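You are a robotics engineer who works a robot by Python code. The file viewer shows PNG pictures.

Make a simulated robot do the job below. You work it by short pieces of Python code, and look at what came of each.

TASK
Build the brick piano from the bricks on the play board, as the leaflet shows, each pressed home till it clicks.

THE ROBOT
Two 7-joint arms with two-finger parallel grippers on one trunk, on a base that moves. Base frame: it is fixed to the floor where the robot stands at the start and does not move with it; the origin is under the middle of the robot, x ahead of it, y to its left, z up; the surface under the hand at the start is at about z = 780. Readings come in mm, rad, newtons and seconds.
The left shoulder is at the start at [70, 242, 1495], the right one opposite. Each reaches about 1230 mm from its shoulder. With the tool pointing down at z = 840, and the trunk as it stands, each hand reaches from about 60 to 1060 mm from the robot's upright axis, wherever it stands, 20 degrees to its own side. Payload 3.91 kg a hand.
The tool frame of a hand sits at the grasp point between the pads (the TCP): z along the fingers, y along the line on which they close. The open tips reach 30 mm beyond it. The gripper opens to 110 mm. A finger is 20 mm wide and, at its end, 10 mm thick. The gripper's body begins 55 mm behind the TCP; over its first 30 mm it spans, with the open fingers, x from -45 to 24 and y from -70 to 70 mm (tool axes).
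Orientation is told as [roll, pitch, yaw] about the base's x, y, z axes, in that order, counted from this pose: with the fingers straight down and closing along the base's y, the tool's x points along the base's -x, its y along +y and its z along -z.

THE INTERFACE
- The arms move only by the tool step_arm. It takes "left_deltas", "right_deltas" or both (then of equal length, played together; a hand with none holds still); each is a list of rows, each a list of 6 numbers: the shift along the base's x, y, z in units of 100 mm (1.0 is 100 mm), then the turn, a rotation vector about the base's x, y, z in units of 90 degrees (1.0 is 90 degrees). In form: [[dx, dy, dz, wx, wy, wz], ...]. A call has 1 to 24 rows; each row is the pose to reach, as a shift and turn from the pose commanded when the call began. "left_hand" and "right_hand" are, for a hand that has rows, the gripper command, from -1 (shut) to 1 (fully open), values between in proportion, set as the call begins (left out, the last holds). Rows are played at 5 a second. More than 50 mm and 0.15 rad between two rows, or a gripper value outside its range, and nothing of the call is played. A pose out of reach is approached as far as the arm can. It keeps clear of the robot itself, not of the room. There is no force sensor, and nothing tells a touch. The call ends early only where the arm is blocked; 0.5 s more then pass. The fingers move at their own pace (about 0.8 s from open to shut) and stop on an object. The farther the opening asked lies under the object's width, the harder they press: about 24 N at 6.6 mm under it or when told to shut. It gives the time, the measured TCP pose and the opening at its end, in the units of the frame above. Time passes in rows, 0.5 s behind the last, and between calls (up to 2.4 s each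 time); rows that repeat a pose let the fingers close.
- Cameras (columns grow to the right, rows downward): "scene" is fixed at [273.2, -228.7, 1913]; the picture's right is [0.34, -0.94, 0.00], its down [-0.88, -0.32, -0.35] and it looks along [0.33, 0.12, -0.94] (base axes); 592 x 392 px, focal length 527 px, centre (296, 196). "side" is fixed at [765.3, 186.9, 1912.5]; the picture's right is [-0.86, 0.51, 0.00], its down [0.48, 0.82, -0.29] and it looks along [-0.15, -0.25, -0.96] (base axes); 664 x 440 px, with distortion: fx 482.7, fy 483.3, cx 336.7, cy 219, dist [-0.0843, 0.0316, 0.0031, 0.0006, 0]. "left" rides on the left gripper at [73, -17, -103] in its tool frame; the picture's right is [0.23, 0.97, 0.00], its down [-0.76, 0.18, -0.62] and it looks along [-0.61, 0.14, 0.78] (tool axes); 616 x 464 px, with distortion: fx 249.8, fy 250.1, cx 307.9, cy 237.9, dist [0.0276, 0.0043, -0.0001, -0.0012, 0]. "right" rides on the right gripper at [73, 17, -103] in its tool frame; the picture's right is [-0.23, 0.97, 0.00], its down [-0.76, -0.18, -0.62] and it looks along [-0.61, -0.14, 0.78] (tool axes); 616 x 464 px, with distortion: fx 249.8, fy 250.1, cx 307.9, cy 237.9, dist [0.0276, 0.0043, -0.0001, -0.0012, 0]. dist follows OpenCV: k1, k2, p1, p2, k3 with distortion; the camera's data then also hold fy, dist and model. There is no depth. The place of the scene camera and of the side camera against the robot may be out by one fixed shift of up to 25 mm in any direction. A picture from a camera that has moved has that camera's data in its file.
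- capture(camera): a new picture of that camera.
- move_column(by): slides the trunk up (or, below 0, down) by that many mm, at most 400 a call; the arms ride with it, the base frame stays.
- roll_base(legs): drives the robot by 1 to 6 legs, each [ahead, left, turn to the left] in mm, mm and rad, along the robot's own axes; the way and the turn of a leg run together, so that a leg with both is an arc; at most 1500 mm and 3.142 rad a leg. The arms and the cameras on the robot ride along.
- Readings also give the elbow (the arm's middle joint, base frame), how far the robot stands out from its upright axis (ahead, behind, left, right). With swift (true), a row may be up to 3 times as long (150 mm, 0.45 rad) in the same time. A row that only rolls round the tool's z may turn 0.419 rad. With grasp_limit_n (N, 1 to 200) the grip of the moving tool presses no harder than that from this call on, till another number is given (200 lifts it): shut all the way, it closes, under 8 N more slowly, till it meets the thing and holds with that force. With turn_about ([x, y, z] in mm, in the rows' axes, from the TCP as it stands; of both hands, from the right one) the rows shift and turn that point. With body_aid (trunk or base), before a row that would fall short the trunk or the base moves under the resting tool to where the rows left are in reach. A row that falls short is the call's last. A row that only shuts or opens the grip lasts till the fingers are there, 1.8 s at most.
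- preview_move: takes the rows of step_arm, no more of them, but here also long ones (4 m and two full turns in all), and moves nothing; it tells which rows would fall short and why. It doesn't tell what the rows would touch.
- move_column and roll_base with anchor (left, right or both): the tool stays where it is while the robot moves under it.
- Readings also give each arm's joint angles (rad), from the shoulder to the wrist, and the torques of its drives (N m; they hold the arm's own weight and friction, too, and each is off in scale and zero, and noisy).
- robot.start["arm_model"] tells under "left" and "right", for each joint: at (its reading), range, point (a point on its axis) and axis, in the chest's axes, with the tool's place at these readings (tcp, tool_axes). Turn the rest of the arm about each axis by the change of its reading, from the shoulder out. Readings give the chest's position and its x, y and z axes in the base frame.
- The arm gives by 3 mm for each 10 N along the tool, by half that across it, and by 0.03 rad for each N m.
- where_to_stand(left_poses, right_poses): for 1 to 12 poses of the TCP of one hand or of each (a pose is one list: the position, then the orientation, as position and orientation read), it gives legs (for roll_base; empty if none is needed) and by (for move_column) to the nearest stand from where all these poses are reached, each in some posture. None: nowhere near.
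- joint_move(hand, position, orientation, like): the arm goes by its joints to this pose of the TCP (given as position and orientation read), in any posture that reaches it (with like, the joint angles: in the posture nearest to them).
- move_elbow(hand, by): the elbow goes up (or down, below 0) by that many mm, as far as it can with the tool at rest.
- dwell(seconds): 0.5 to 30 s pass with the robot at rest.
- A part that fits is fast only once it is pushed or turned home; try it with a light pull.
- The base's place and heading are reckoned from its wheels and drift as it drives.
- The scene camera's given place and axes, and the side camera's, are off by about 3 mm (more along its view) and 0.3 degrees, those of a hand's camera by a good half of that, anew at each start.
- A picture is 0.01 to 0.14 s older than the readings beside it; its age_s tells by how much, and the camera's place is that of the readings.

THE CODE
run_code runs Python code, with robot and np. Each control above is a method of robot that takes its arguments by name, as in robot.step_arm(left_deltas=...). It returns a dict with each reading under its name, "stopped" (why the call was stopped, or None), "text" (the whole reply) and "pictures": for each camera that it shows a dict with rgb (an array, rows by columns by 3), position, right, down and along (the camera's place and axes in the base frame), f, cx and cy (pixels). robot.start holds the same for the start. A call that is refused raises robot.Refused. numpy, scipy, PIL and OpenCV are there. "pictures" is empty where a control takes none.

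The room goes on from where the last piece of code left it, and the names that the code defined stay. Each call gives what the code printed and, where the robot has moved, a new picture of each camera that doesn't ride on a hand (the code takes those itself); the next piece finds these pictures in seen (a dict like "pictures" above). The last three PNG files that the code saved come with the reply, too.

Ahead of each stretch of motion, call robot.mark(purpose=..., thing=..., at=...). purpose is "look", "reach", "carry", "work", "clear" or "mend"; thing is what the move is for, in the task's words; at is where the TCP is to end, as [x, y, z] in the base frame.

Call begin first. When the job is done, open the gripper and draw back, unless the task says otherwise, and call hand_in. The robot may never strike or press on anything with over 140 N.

Request:
begin()

```text
The code runs in /workdir/runs/start0.
clock: 0.0
left_position: [749.8, 303.2, 1045.5]
left_orientation: [0.002, 0.003, 0.0]
left_grip_width: 110.3
left_joint angles: [0.412, 0.428, -0.284, 1.763, 0.555, -2.012, 0.374]
left_joint torques: [42.99, 8.79, 1.63, 6.04, -0.29, -0.07, 0.55]
left_elbow: [302.8, 455.4, 1053.1]
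right_position: [716.8, -445.6, 1069.4]
right_orientation: [0.0, 0.001, 0.0]
right_grip_width: 109.9
right_joint angles: [0.565, 0.979, -0.668, 1.799, 1.084, -1.658, 0.553]
right_joint torques: [47.84, 36.46, 12.76, 1.73, 0.04, 0.03, 0.45]
right_elbow: [267.4, -678.5, 1239.6]
trunk travel left (down, up): [-940.0, 0.0]
robot x, y, heading: [-0.2, 2.4, 0.0]
stands out: [813.0, 270.0, 545.0, 780.0]
chest position: [12.4, -2.9, 1493.9]
chest axes: [[1.0, 0.0, -0.0081], [0.0, 1.0, 0.0017], [0.0081, -0.0017, 1.0]]
at 0 s; pictures: scene, side
```

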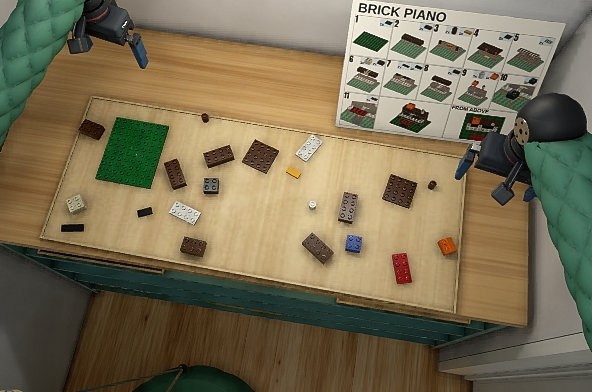

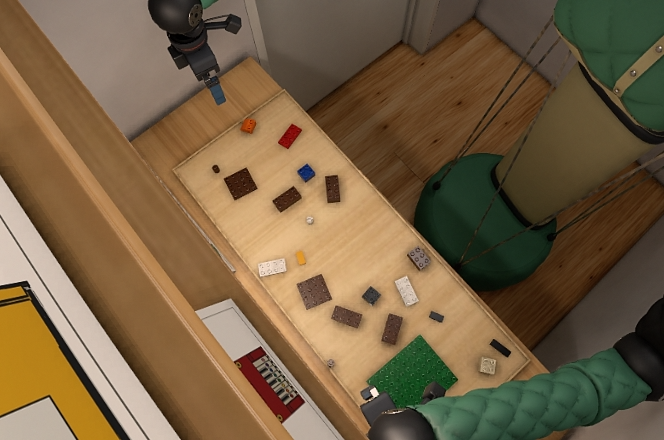

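```python
import cv2, os
from PIL import Image
print(robot.start.keys())
print({k:(v if k!='rgb' else v.shape) for k,v in robot.start['pictures']['scene'].items()})
print(robot.start['arm_model'])
P={}
for c in ['scene','side','left','right']:
    r=robot.capture(camera=c)
    P[c]=r['pictures'][c]
    print(c,{k:(v if k!='rgb' else v.shape) for k,v in P[c].items()})
def save(name,rgb,box=None,s=1):
    im=Image.fromarray(np.asarray(rgb).astype(np.uint8))
    if box: im=im.crop(box)
    if s!=1: im=im.resize((int(im.width*s),int(im.height*s)),Image.LANCZOS)
    im.save(name)
save('leaf.png',P['scene']['rgb'],(325,0,575,150),5)
save('l.png',P['left']['rgb'],None,2)
save('r.png',P['right']['rgb'],None,2)
print(os.getcwd())
```

```text
dict_keys(['stopped', 'text', 'clock', 'left_position', 'left_orientation', 'left_grip_width', 'left_joint angles', 'left_joint torques', 'left_elbow', 'right_position', 'right_orientation', 'right_grip_width', 'right_joint angles', 'right_joint torques', 'right_elbow', 'trunk travel left (down, up)', 'robot x, y, heading', 'stands out', 'chest position', 'chest axes', 'pictures', 'arm_model'])
{'position': array([ 273.2, -228.7, 1913. ]), 'right': array([ 0.3392, -0.9407,  0.    ]), 'down': array([-0.8816, -0.3179, -0.3489]), 'along': array([ 0.3282,  0.1183, -0.9372]), 'f': 527.4, 'cx': 296.0, 'cy': 196.0, 'age_s': 0.067, 'rgb': (392, 592, 3)}
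{'left': {'at': [0.41242, 0.42691, -0.28379, 1.76348, 0.55449, -2.01202, 0.37298], 'range': [[-1.15192, 2.96706], [-0.40143, 2.56563], [-2.56563, 2.56563], [0.03491, 2.51327], [-2.86234, 2.86234], [-2.00713, 2.00713], [-3.00197, 3.00197]], 'point': [[57.8, 158.4, 1.0], [57.8, 245.0, 0.8], [118.1, 311.9, -134.1], [293.1, 458.8, -438.3], [446.7, 419.5, -396.2], [730.3, 307.9, -246.6], [731.1, 307.8, -301.6]], 'axis': [[0.0, -1.0, 0.0017], [0.9128, 0.0007, 0.4083], [-0.3717, -0.4127, 0.8316], [-0.0933, -0.8746, -0.4758], [-0.8354, 0.3287, -0.4405], [-0.3645, -0.9312, -0.0037], [-0.0152, 0.002, 0.9999]], 'slides': [False, False, False, False, False, False, False], 'tcp': [733.1, 307.5, -436.6], 'tool_axes': [[-0.9999, 0.0002, -0.0152], [0.0002, 1.0, -0.002], [0.0152, -0.002, -0.9999]]}, 'right': {'at': [0.56461, 0.97913, -0.66846, 1.79891, 1.0835, -1.65789, 0.55379], 'range': [[-1.15192, 2.96706], [-0.40143, 2.56563], [-2.56563, 2.56563], [0.03491, 2.51327], [-2.86234, 2.86234], [-2.00713, 2.00713], [-3.00197, 3.00197]], 'point': [[57.8, -153.4, 1.5], [57.8, -240.0, 1.6], [106.9, -374.8, -74.2], [256.2, -676.5, -251.4], [410.1, -619.8, -252.7], [697.1, -441.7, -219.3], [697.9, -441.9, -274.3]], 'axis': [[0.0, -1.0, 0.0017], [-0.8404, -0.0009, -0.542], [0.3023, -0.8307, -0.4674], [0.1679, -0.4363, 0.884], [0.8457, 0.5246, 0.0983], [0.5263, -0.8503, 0.0101], [0.015, -0.0025, -0.9999]], 'slides': [False, False, False, False, False, False, False], 'tcp': [700.0, -442.2, -409.3], 'tool_axes': [[-0.9999, -0.0005, -0.015], [-0.0005, 1.0, -0.0026], [0.015, -0.0025, -0.9999]]}}
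scene {'position': array([ 273.2, -228.7, 1913. ]), 'right': array([ 0.3392, -0.9407,  0.    ]), 'down': array([-0.8816, -0.3179, -0.3489]), 'along': array([ 0.3282,  0.1183, -0.9372]), 'f': 527.4, 'cx': 296.0, 'cy': 196.0, 'age_s': 0.067, 'rgb': (392, 592, 3)}
side {'position': array([ 765.3,  186.9, 1912.5]), 'right': array([-0.8625,  0.506 ,  0.    ]), 'down': array([ 0.4838,  0.8246, -0.2931]), 'along': array([-0.1483, -0.2528, -0.9561]), 'f': 482.7, 'cx': 336.7, 'cy': 219.0, 'fy': 483.3, 'dist': array([-0.0843,  0.0316,  0.0031,  0.0006,  0.    ]), 'model': 'radial', 'age_s': 0.104, 'rgb': (440, 664, 3)}
left {'position': array([ 679.4,  286.5, 1148.2]), 'right': array([-0.2266,  0.974 ,  0.0026]), 'down': array([0.7633, 0.1759, 0.6216]), 'along': array([ 0.605 ,  0.1428, -0.7833]), 'f': 249.8, 'cx': 307.9, 'cy': 237.9, 'fy': 250.1, 'dist': array([ 0.0276,  0.0043, -0.0001, -0.0012,  0.    ]), 'model': 'radial', 'age_s': 0.035, 'rgb': (464, 616, 3)}
right {'position': array([ 644.7, -430.3, 1174.1]), 'right': array([ 2.270e-01,  9.739e-01, -2.000e-04]), 'down': array([ 0.7627, -0.1777,  0.6219]), 'along': array([ 0.6056, -0.1414, -0.7831]), 'f': 249.8, 'cx': 307.9, 'cy': 237.9, 'fy': 250.1, 'dist': array([ 0.0276,  0.0043, -0.0001, -0.0012,  0.    ]), 'model': 'radial', 'age_s': 0.03, 'rgb': (464, 616, 3)}
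/workdir/runs/start0
at 0 s; pictures: leaf.png, l.png, r.png
```

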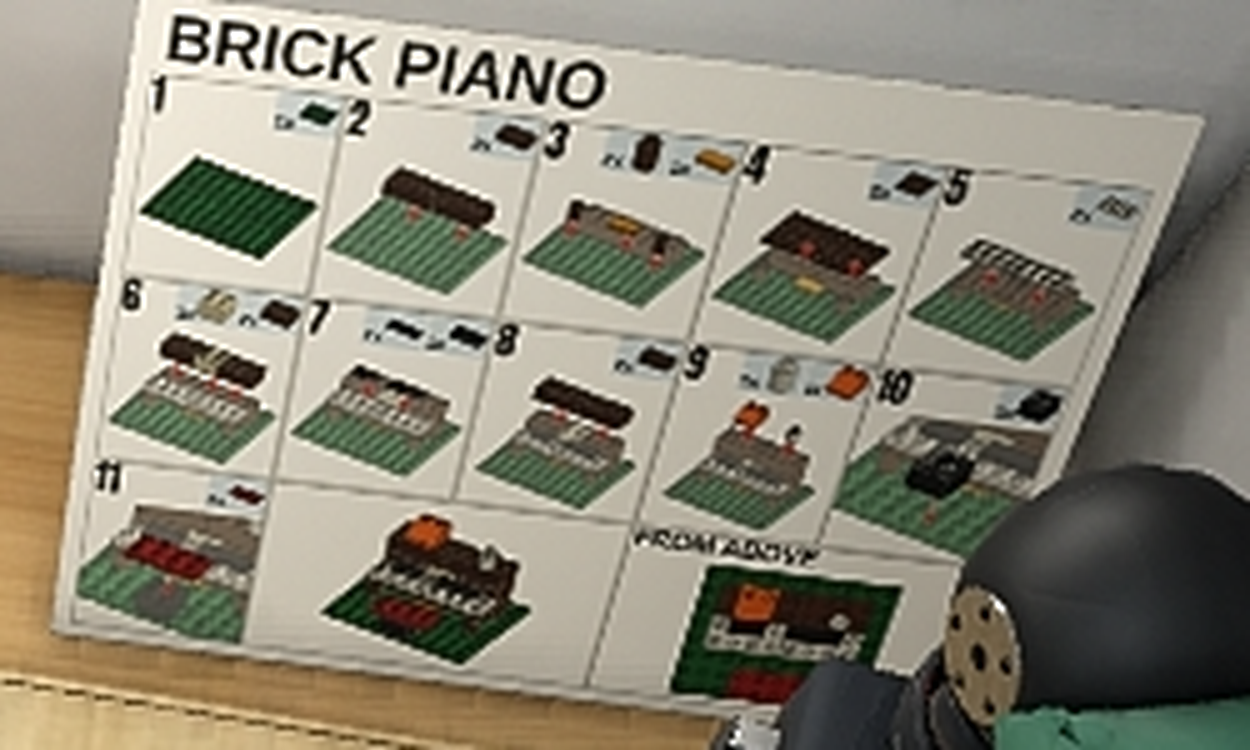

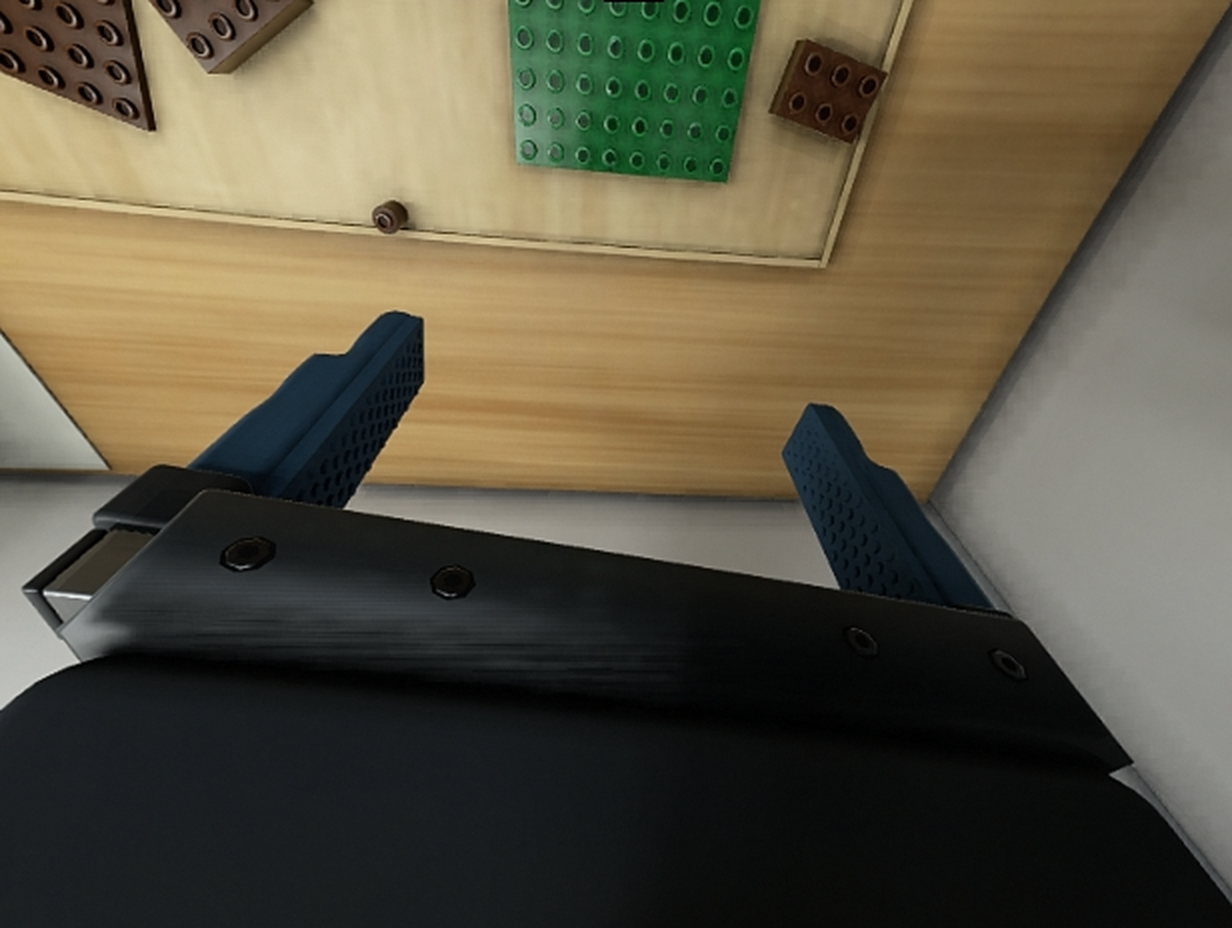

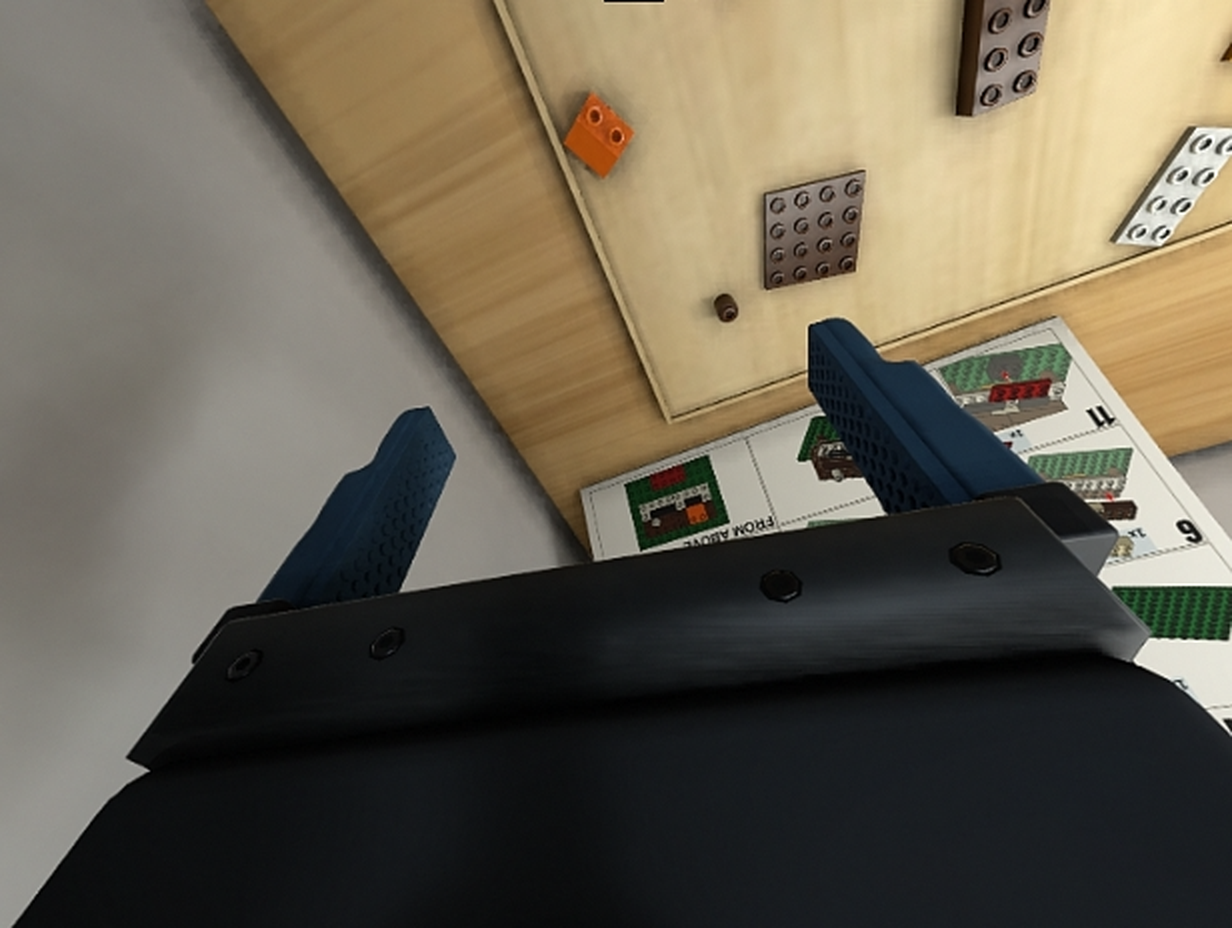

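```python
def camK(p):
    K=np.array([[p['f'],0,p['cx']],[0,p.get('fy',p['f']),p['cy']],[0,0,1.]])
    d=np.array(p.get('dist',np.zeros(5)),float)
    R=np.array([p['right'],p['down'],p['along']],float)
    U,_,Vt=np.linalg.svd(R); R=U@Vt
    return K,d,R,np.array(p['position'],float)
def proj(p,X):
    K,d,R,t=camK(p); X=np.asarray(X,float); sh=X.shape[:-1]
    c=(X.reshape(-1,3)-t)@R.T
    x=c[:,0]/c[:,2]; y=c[:,1]/c[:,2]; r2=x*x+y*y
    k=1+d[0]*r2+d[1]*r2*r2+d[4]*r2**3
    xd=x*k+2*d[2]*x*y+d[3]*(r2+2*x*x); yd=y*k+d[2]*(r2+2*y*y)+2*d[3]*x*y
    uv=np.stack([K[0,0]*xd+K[0,2],K[1,1]*yd+K[1,2]],-1)
    uv[c[:,2]<=1]=-1e4
    return uv.reshape(sh+(2,))
def ray(p,uv):
    K,d,R,t=camK(p); uv=np.asarray(uv,float).reshape(-1,1,2)
    n=cv2.undistortPointsIter(uv,K,d,None,None,(3,50,1e-9)).reshape(-1,2)
    v=np.c_[n,np.ones(len(n))]@R
    return t,v/np.linalg.norm(v,axis=1,keepdims=True)
def bp(p,uv,z):
    t,v=ray(p,uv); return t+v*((z-t[2])/v[:,2])[:,None]
def tri(obs):
    A=np.zeros((3,3)); b=np.zeros(3)
    for p,uv in obs:
        t,v=ray(p,uv); v=v[0]; M=np.eye(3)-np.outer(v,v); A+=M; b+=M@t
    X=np.linalg.solve(A,b)
    return X,[np.round(proj(p,X)-np.array(uv),2) for p,uv in obs]
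def ortho(p,x0,x1,y0,y1,z,s):
    # image: up = +x, left = +y
    xs=x1-(np.arange(int((x1-x0)*s))+.5)/s; ys=y1-(np.arange(int((y1-y0)*s))+.5)/s
    Y,X=np.meshgrid(ys,xs)
    uv=proj(p,np.stack([X,Y,np.full_like(X,z)],-1)).astype(np.float32)
    return cv2.remap(np.asarray(p['rgb']),uv[...,0],uv[...,1],cv2.INTER_CUBIC)
def grid(im,x0,x1,y0,y1,s,st=50):
    im=im.copy()
    for x in range(int(np.ceil(x0/st)*st),int(x1)+1,st):
        r=int((x1-x)*s); cv2.line(im,(0,r),(12,r),(0,0,255),1); cv2.putText(im,str(x),(14,r+4),0,0.4,(0,0,255),1)
        for y in range(int(np.ceil(y0/st)*st),int(y1)+1,st):
            c=int((y1-y)*s); cv2.drawMarker(im,(c,r),(0,0,255),0,5,1)
    for y in range(int(np.ceil(y0/st)*st),int(y1)+1,st):
        c=int((y1-y)*s); cv2.putText(im,str(y),(c-12,12),0,0.4,(0,0,255),1)
    return im
for c in ['scene','side']:
    save(c+'_o.png',grid(ortho(P[c],300,950,-600,550,785,1.4),300,950,-600,550,1.4))
save('scene3.png',P['scene']['rgb'],(30,80,480,320),3.4)
```

```text
at 0 s; pictures: scene_o.png, side_o.png, scene3.png
```

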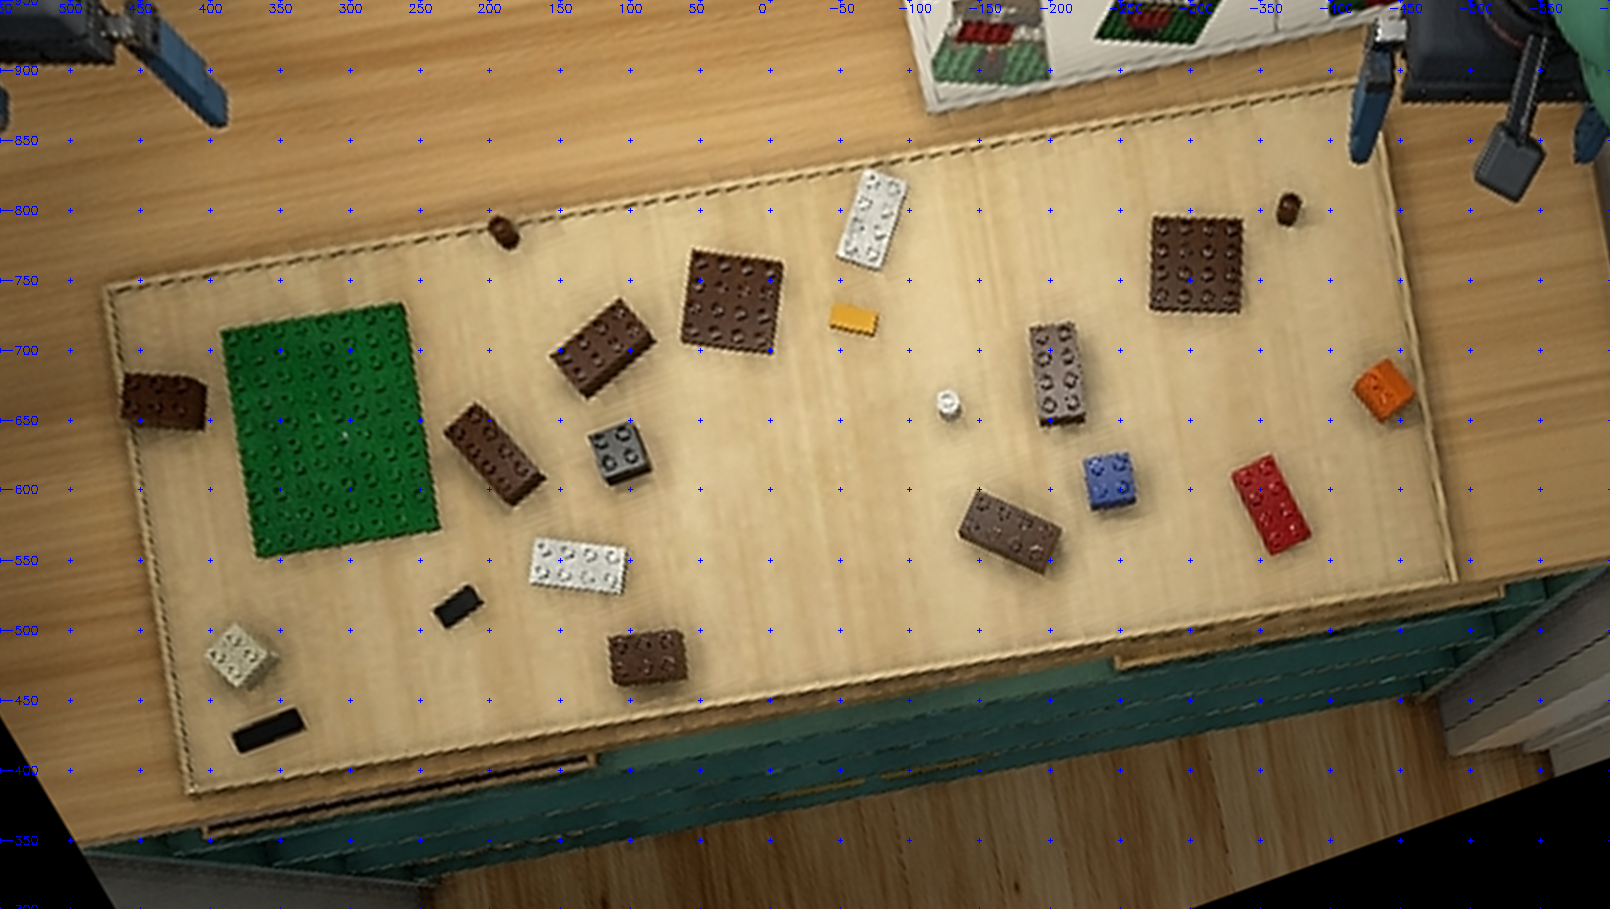

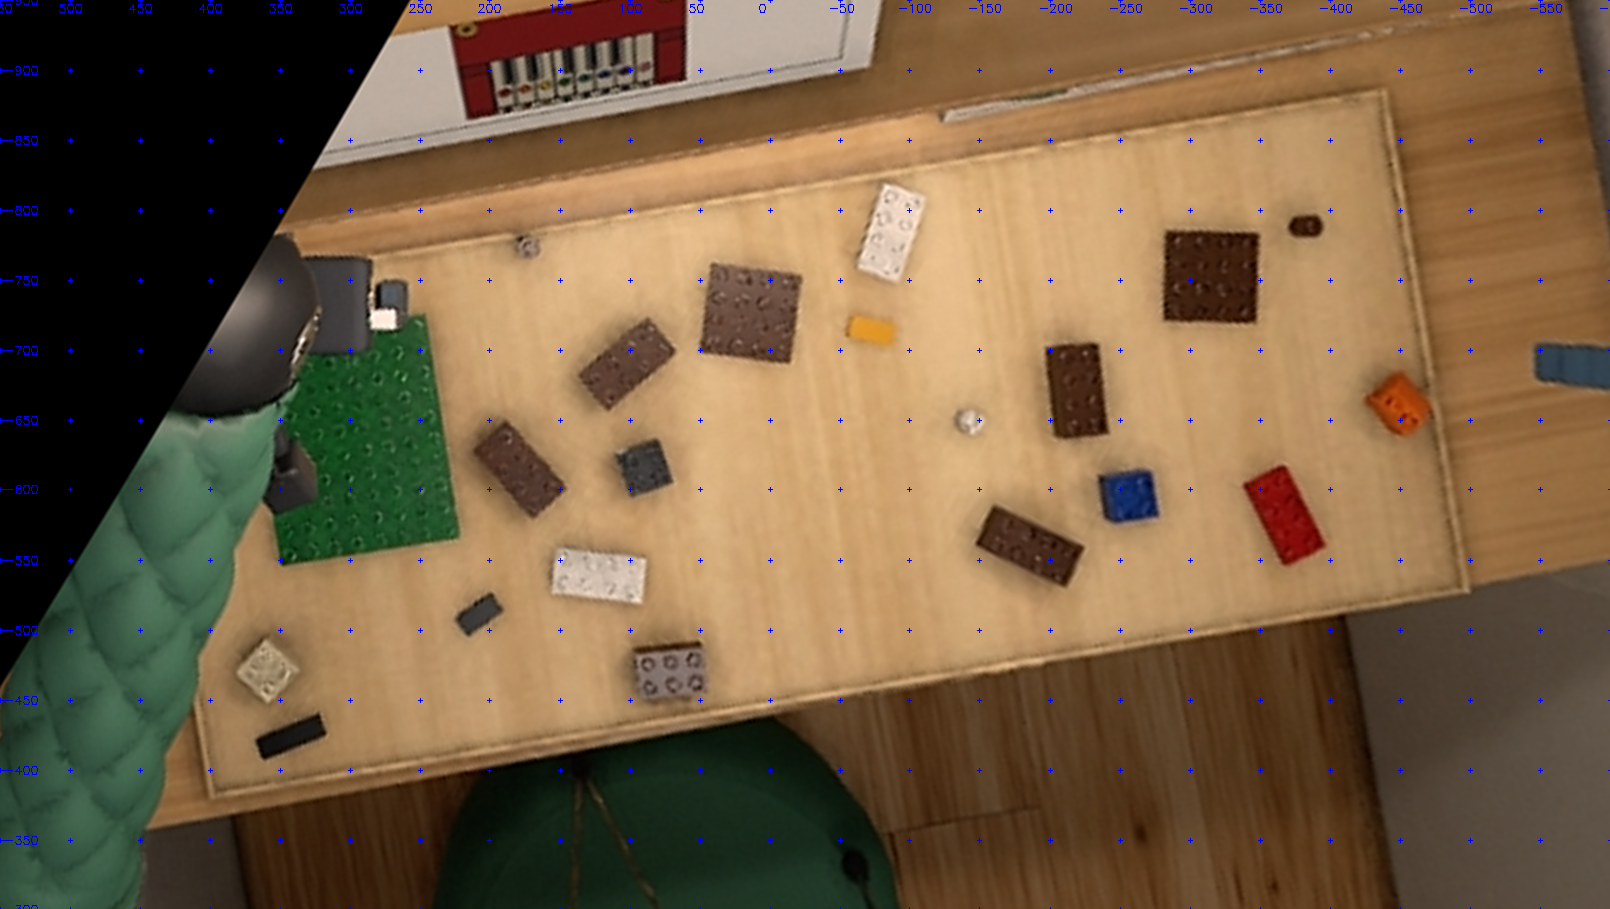

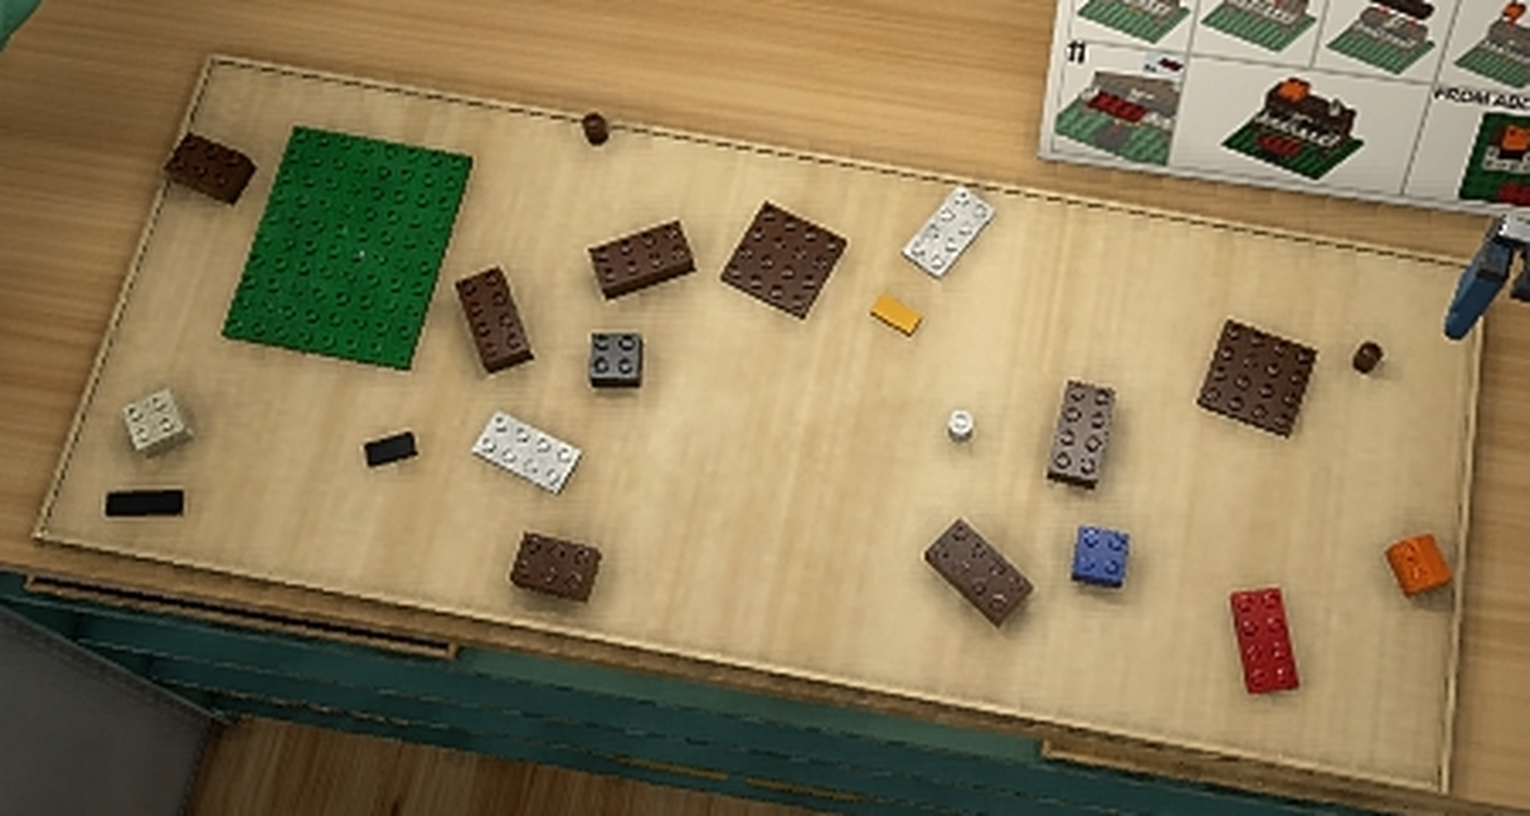

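```python
print('leaf BL',tri([(P['scene'],(336,127)),(P['right'],(530,159))]))
print('leaf BL z780',bp(P['right'],[(530,159),(290.5,245)],775), bp(P['scene'],[(336,127)],775))
save('a.png',P['right']['rgb'],(270,130,616,340),4.5)
save('b.png',P['left']['rgb'],(230,0,470,150),6)
save('c.png',P['side']['rgb'],None,2.3)
```

```text
leaf BL (array([ 878.23470454, -115.0864859 ,  768.66735455]), [array([ 0.37, -0.92]), array([ 0.08, -1.54])])
leaf BL z780 [[ 877.29996295 -119.34177596  775.        ]
 [ 963.50676178 -541.98921566  775.        ]] [[ 872.20730825 -115.6487849   775.        ]]
at 0 s; pictures: a.png, b.png, c.png
```

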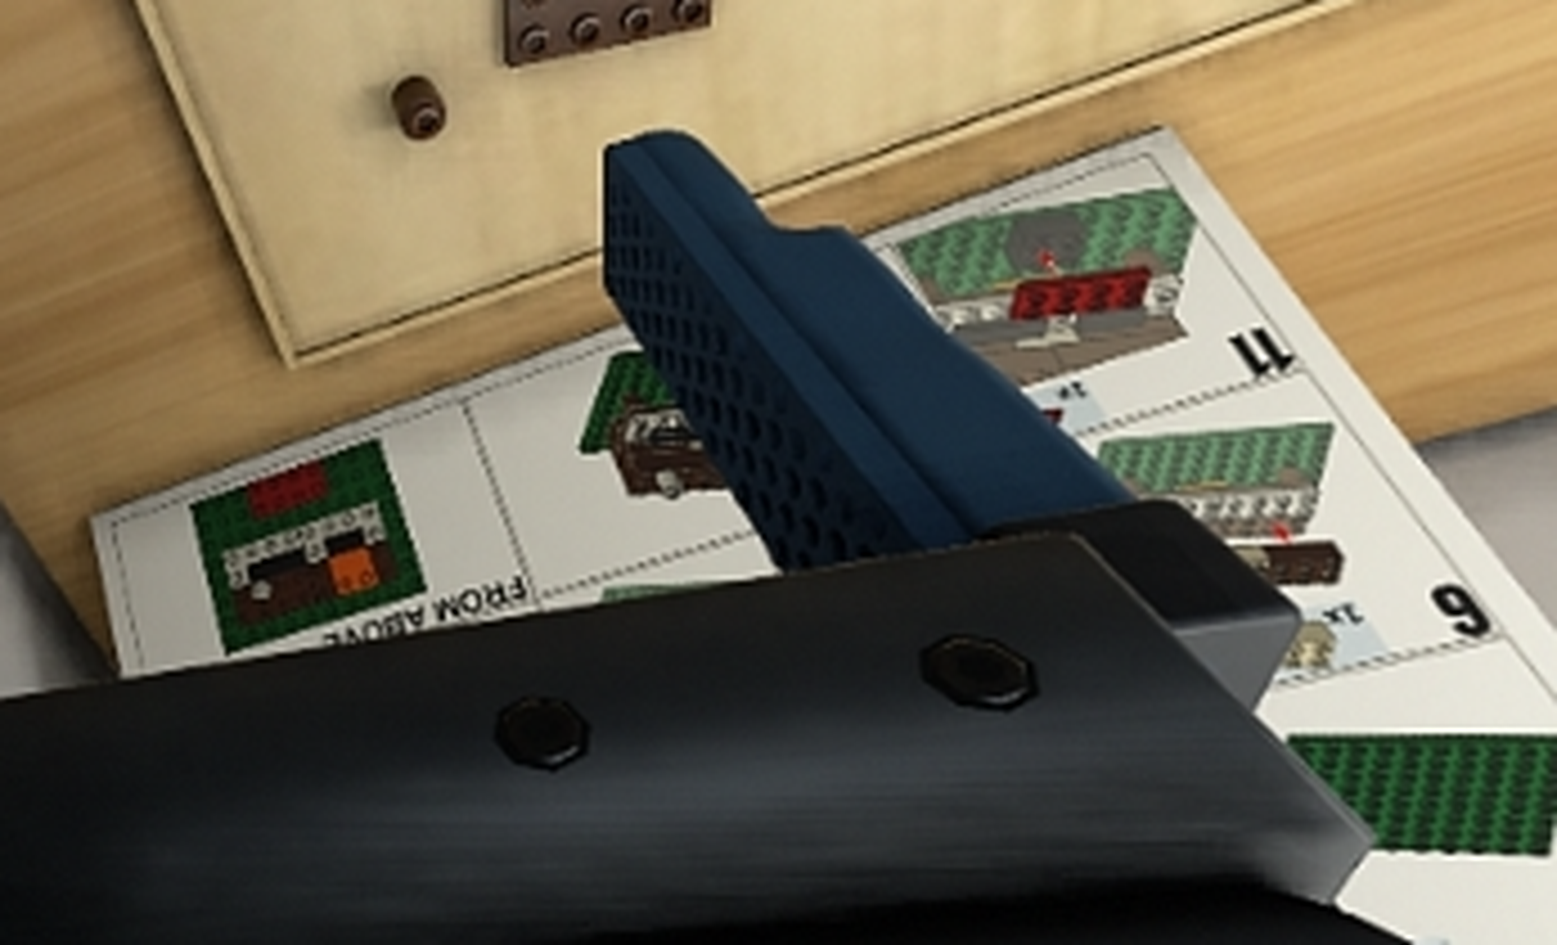

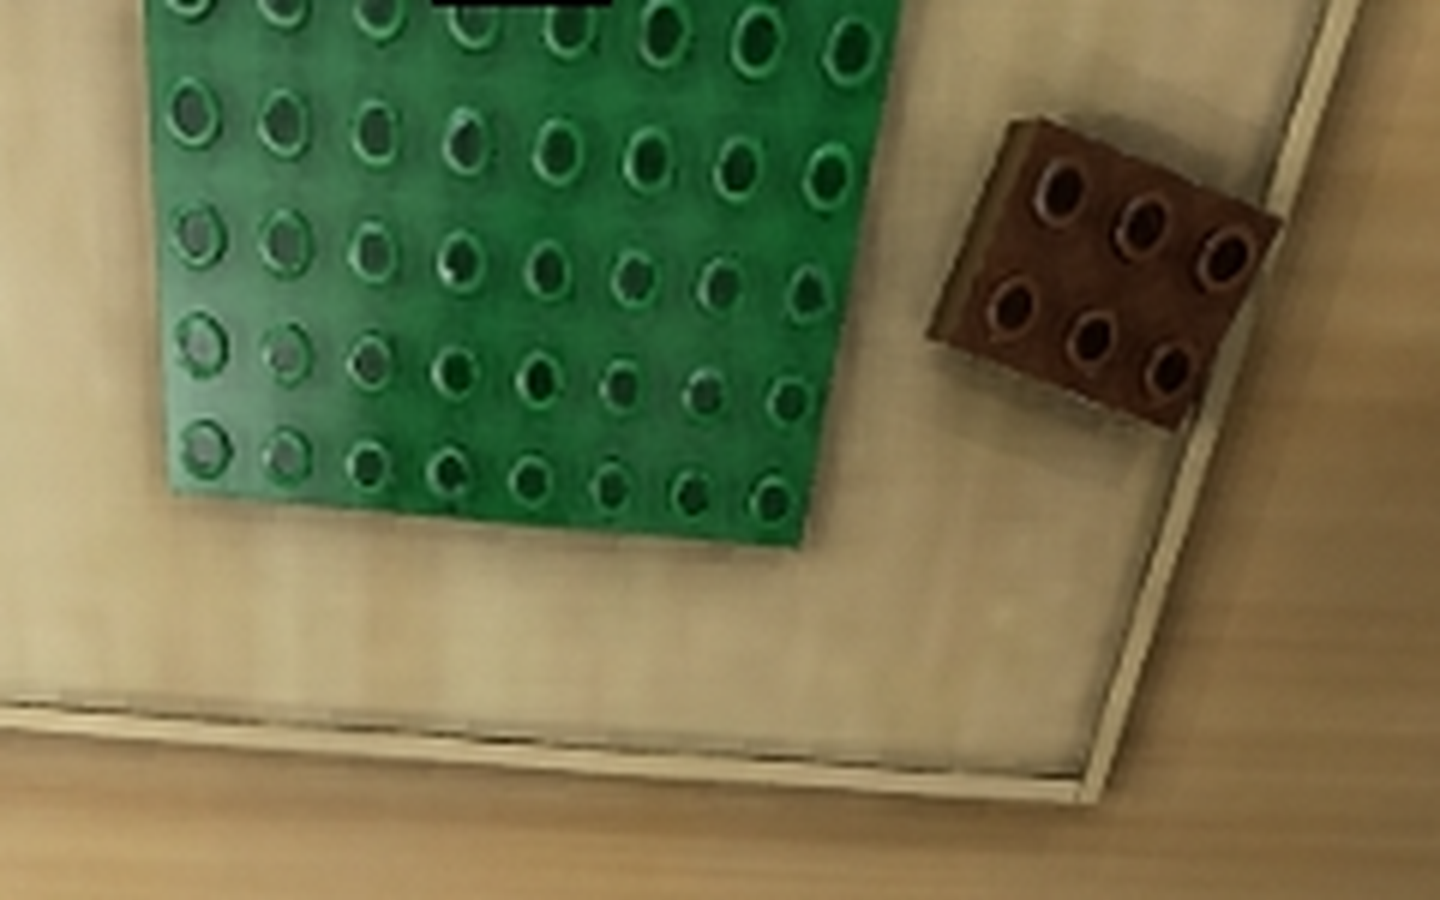

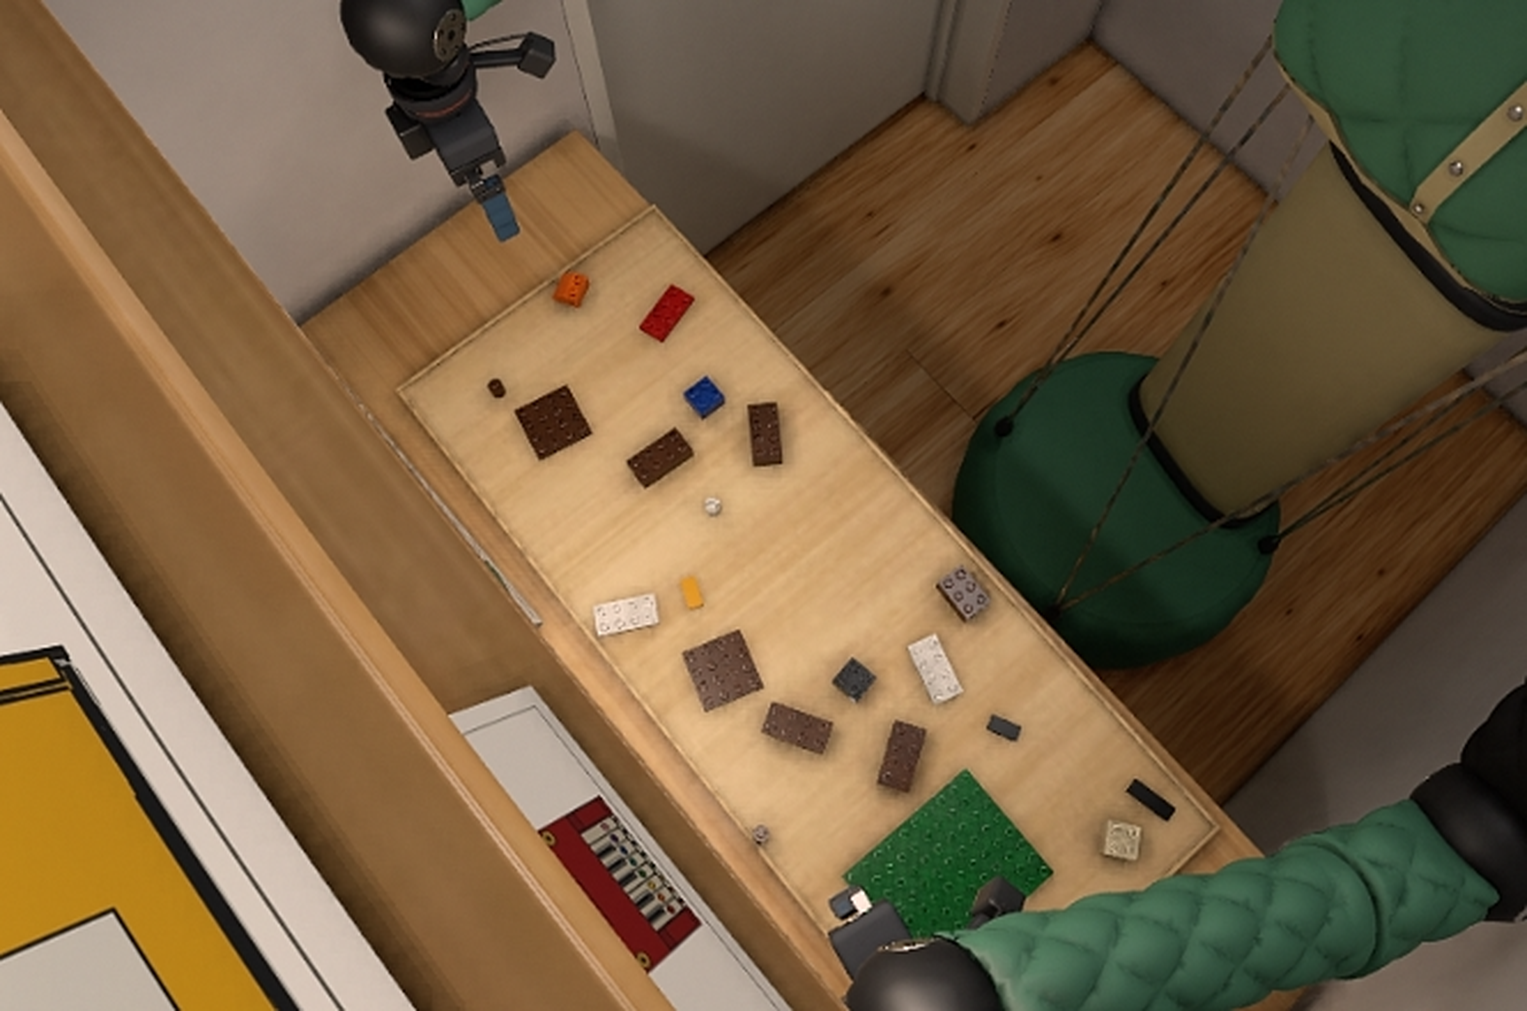

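```python
from scipy.optimize import least_squares
from scipy.spatial.transform import Rotation as Rot
def leaf_pts(q,ab):
    o=q[:3]; yaw,tilt=q[3],q[4]
    u=np.array([np.cos(yaw),np.sin(yaw),0]); e1=np.array([np.sin(yaw),-np.cos(yaw),0]); e2=u*np.sin(tilt)+np.array([0,0,np.cos(tilt)])
    ab=np.asarray(ab,float); return o+ab[...,:1]*e1+ab[...,1:]*e2
def res(q):
    W,H=q[5],q[6]
    r=[proj(P['scene'],leaf_pts(q,[0,0]))-[335.7,126.8],proj(P['scene'],leaf_pts(q,[W,H]))-[565.6,23.2],proj(P['scene'],leaf_pts(q,[0,H]))-[353,-2.5],
       proj(P['right'],leaf_pts(q,[0,0]))-[529.5,158],proj(P['right'],leaf_pts(q,[W,0]))-[290,244.5],[(q[2]-772)*.2]]
    return np.concatenate(r)
s=least_squares(res,[878,-116,770,0.174,0.35,420,297]); LQ=s.x; print(LQ.round(3),s.fun.round(1))
print('wall',bp(P['left'],[(330,243),(200,242.5),(465,250)],772))
print('wall R',bp(P['right'],[(290,280),(600,227)],772))
def leafview(p,q,a0,a1,b0,b1,s):
    a=a0+(np.arange(int((a1-a0)*s))+.5)/s; b=b1-(np.arange(int((b1-b0)*s))+.5)/s
    A,B=np.meshgrid(a,b); uv=proj(p,leaf_pts(q,np.stack([A,B],-1))).astype(np.float32)
    return cv2.remap(np.asarray(p['rgb']),uv[...,0],uv[...,1],cv2.INTER_LANCZOS4)
save('a.png',leafview(P['scene'],LQ,-10,440,-10,320,3.4))
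```

```text
[ 8.79536e+02 -1.13613e+02  7.66499e+02  2.03000e-01  6.05000e-01
  4.40497e+02  3.02615e+02] [ 0.2 -0.9  0.  -0.5  0.8  0.7  0.4 -0.5 -0.1 -0.1 -1.1]
wall [[ 972.63874834  400.0748636   772.        ]
 [1027.91974756  154.21164642  772.        ]
 [ 929.76434865  665.86715325  772.        ]]
wall R [[1069.97194324 -573.06690862  772.        ]
 [1056.80975446   48.23782885  772.        ]]
at 0 s; pictures: a.png
```

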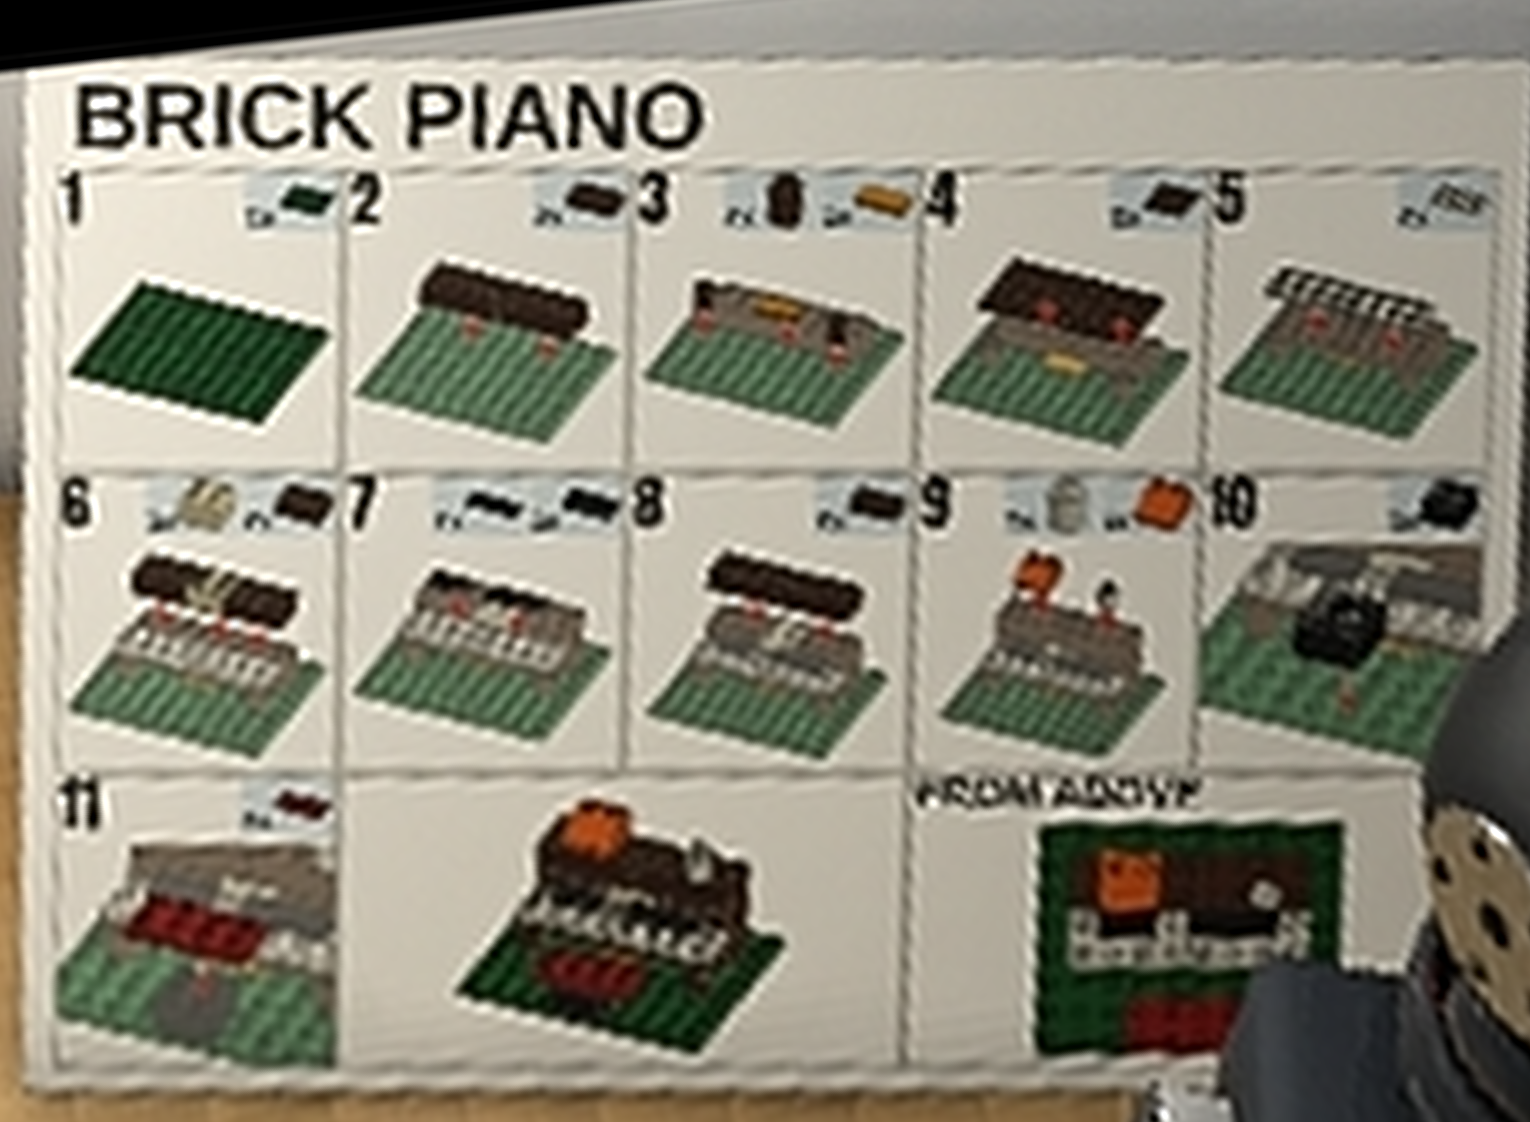

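```python
from scipy.spatial.transform import Slerp
R0=np.diag([-1.,1,-1])
def o2R(o): return Rot.from_euler('xyz',o).as_matrix()@R0
def R2o(R): return Rot.from_matrix(R@R0).as_euler('xyz')
def Ryaw(y): return o2R([0,0,y])
LAST=dict(robot.start)
def meas(h,r=None):
    r=r or LAST
    return np.array(r[h+'_position'],float),o2R(r[h+'_orientation'])
CMD={h:(meas(h)[0],Ryaw(0)) for h in ['left','right']}
CAMT={}
for h,sg in [('left',-1),('right',1)]:
    p,R=meas(h); _,_,Rc,t=camK(P[h]); CAMT[h]=(R.T@(t-p),Rc@R); print(h,CAMT[h][0].round(2),CAMT[h][1].round(4).tolist())
def dense(p0,Ra,wps,rad=35):
    # polyline with rounded corners; wps: list of (p,R or None); turning is spread between given R's
    pts=[np.array(p0,float)]+[np.array(w[0],float) for w in wps]
    out=[pts[0]]; idx=[0]
    for i in range(1,len(pts)):
        if i<len(pts)-1:
            a,b,c=pts[i-1],pts[i],pts[i+1]; la=np.linalg.norm(b-a); lc=np.linalg.norm(c-b)
            rr=wps[i-1][2] if len(wps[i-1])>2 else rad
            ra=min(rr,la*(0.5 if i>1 else 0.9)); rc=min(rr,lc*(0.5 if i<len(pts)-2 else 0.9))
            s=b+(a-b)/max(la,1e-9)*ra; e=b+(c-b)/max(lc,1e-9)*rc
            st=out[-1]
            for t in np.linspace(0,1,41)[1:]: out.append(st+(s-st)*t)
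            for k,t in enumerate(np.linspace(0,1,21)[1:]):
                out.append((1-t)**2*s+2*t*(1-t)*b+t*t*e)
                if k==9: idx.append(len(out)-1)
        else:
            st=out[-1]
            for t in np.linspace(0,1,41)[1:]: out.append(st+(pts[i]-st)*t)
            idx.append(len(out)-1)
    out=np.array(out); L=np.r_[0,np.cumsum(np.linalg.norm(np.diff(out,axis=0),axis=1)+1e-6)]
    ks=[0]; Rs=[Ra]
    for w,i in zip(wps,idx[1:]):
        if w[1] is not None: ks.append(L[i]); Rs.append(w[1])
    if ks[-1]<L[-1]: ks.append(L[-1]); Rs.append(Rs[-1])
    return out,Slerp(ks,Rot.from_matrix(np.array(Rs)))(np.clip(L,0,ks[-1]))
def plan(h,wps,v=44,w=0.14,n=None,rad=35,ease=True):
    p0,Ra=CMD[h]; pts,rs=dense(p0,Ra,wps,rad)
    dl=np.linalg.norm(np.diff(pts,axis=0),axis=1); da=(rs[1:]*rs[:-1].inv()).magnitude()
    T=np.r_[0,np.cumsum(np.maximum(dl/v,da/w)+1e-9)]
    def prof(n):
        wt=np.ones(n)
        if ease and n>=4: wt[0]=0.55; wt[-1]=0.35; wt[-2]=0.75
        return wt
    if n is None:
        n=1
        while prof(n).sum()<T[-1]: n+=1
    wt=prof(n); tt=np.cumsum(wt)/wt.sum()*T[-1]
    pp=np.stack([np.interp(tt,T,pts[:,k]) for k in range(3)],1); rr=Slerp(T,rs)(np.clip(tt,0,T[-1])).as_matrix()
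    return [(a,b) for a,b in zip(pp,rr)]
def rows_of(h,seq):
    p0,Ra=CMD[h]
    return [list(map(float,np.r_[(p-p0)/100,Rot.from_matrix(R@Ra.T).as_rotvec()/(np.pi/2)])) for p,R in seq]
def gcmd(wd): return float(np.clip(wd/55-1,-1,1))
def play(seqs,grips={},quiet=False,**kw):
    global LAST
    n=max(len(s) for s in seqs.values()); seqs={h:list(s)+[s[-1]]*(n-len(s)) for h,s in seqs.items()}
    k=int(np.ceil(n/24)); per=int(np.ceil(n/k))
    for i in range(0,n,per):
        a=dict(kw)
        for h,s in seqs.items():
            a[h+'_deltas']=rows_of(h,s[i:i+per])
            if h in grips and i==0: a[h+'_hand']=gcmd(grips[h])
        r=robot.step_arm(**a); LAST=r
        for h,s in seqs.items(): CMD[h]=s[i:i+per][-1]
        if r['stopped']:
            print('STOPPED',r['stopped']); print(r['text']); break
    if not quiet:
        for h in seqs:
            p,R=meas(h); print(h,'at',p.round(1),'ori',np.round(r[h+'_orientation'],3),'err',(p-CMD[h][0]).round(1),np.round(Rot.from_matrix(R@CMD[h][1].T).as_rotvec(),3),'grip',r[h+'_grip_width'],'t',r['clock'])
    return r
SH=[]
def shot(h):
    r=robot.capture(camera=h); p=dict(r['pictures'][h]); p['cam']=h
    src=r if (h+'_position') in r else LAST
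    if h in ('left','right'): p['tcp']=meas(h,src); p['grip']=src[h+'_grip_width']; p['cmd']=CMD[h]
    SH.append(p); return p
def leaf_pose(a,b,d,off=np.radians(31)):
    yaw,tilt=LQ[3],LQ[4]; u=np.array([np.cos(yaw),np.sin(yaw),0]); z=np.array([0,0,1.])
    nin=u*np.cos(tilt)-z*np.sin(tilt); e2=u*np.sin(tilt)+z*np.cos(tilt)
    c=leaf_pts(LQ,[a,b])-nin*d
    al=nin*np.cos(off)+e2*np.sin(off); dn=e2*np.cos(off)-nin*np.sin(off); rt=np.cross(dn,al)
    Rc=np.array([rt,dn,al]); R=Rc.T@CAMT['right'][1]
    return c-R@CAMT['right'][0],R
for b in (218,130,45):
    p,R=leaf_pose(225,b,205); print(p.round(),R2o(R).round(2),'wrist',(p-190*R[:,2]).round())
p,R=leaf_pose(225,215,205)
seq=plan('right',[(p,R)]); print(len(seq))
print(robot.preview_move(right_deltas=rows_of('right',seq))['text'])
```

```text
left [  70.71  -16.49 -102.52] [[0.2266, 0.974, 0.0], [-0.7614, 0.1772, -0.6236], [-0.6073, 0.1413, 0.7818]]
right [  72.2    15.3  -104.63] [[-0.227, 0.9739, -0.0], [-0.7621, -0.1777, -0.6227], [-0.6064, -0.1414, 0.7825]]
[1005. -316. 1047.] [-0.25 -0.81  0.54] wrist [ 867. -344. 1174.]
[ 956. -326.  974.] [-0.25 -0.81  0.54] wrist [ 818. -354. 1102.]
[ 909. -336.  905.] [-0.25 -0.81  0.54] wrist [ 771. -364. 1032.]
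9
every row is in reach
at 0 s; pictures: scene, side
```

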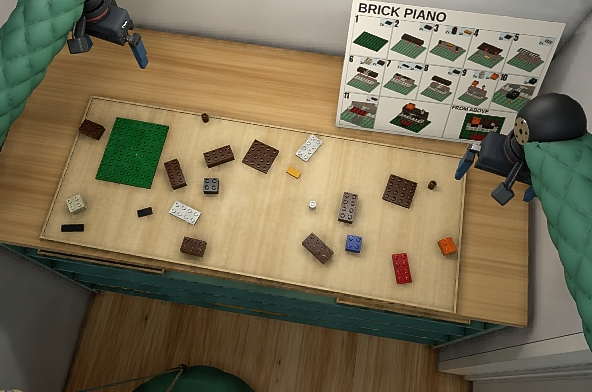

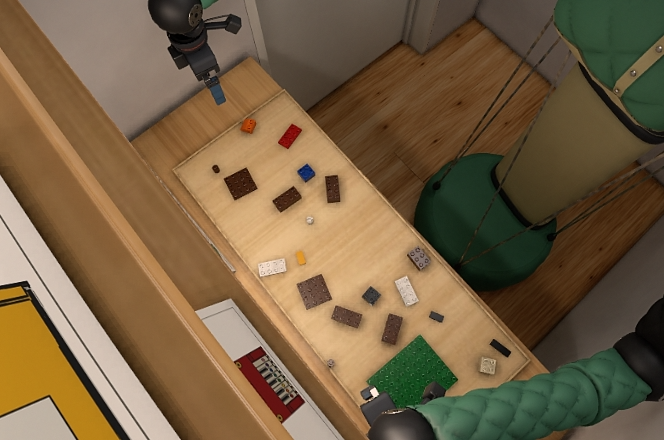

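```python
p,R=leaf_pose(235,208,205)
robot.mark(purpose='look',thing='leaflet',at=[float(v) for v in p])
r=play({'right':plan('right',[(p,R)])})
print(r['text'])
L1=shot('right')
save('a.png',np.rot90(L1['rgb'],2),None,2.5)
```

```text
right at [1000.6 -326.  1041.5] ori [-0.25  -0.805  0.54 ] err [-1.1  0.9  2.8] [-0.003  0.    -0.   ] grip 109.9 t 3.0
clock: 3.0
left_position: [749.3, 304.8, 1047.1]
left_orientation: [0.002, 0.003, 0.0]
left_grip_width: 110.3
left_joint angles: [0.412, 0.428, -0.284, 1.768, 0.553, -2.016, 0.375]
left_joint torques: [42.5, 8.65, 1.19, 5.88, -0.26, -0.11, 0.49]
left_elbow: [303.5, 458.9, 1054.3]
right_position: [1000.6, -326.0, 1041.5]
right_orientation: [-0.25, -0.805, 0.54]
right_grip_width: 109.9
right_joint angles: [0.714, 0.628, -0.742, 1.379, 0.637, -0.817, 0.094]
right_joint torques: [63.44, 18.69, 11.37, 5.35, 0.03, 0.59, 0.12]
right_elbow: [386.0, -541.1, 1172.2]
right joints allow a turn about the tool's z of: [3.84, -4.887]
trunk travel left (down, up): [-940.0, 0.0]
robot x, y, heading: [-0.2, 2.4, 0.0]
stands out: [1050.0, 270.0, 546.0, 640.0]
chest position: [14.2, 0.1, 1493.6]
chest axes: [[1.0, 0.0001, -0.0093], [-0.0001, 1.0, 0.0006], [0.0093, -0.0006, 1.0]]
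at 3 s; pictures: scene, side, a.png
```

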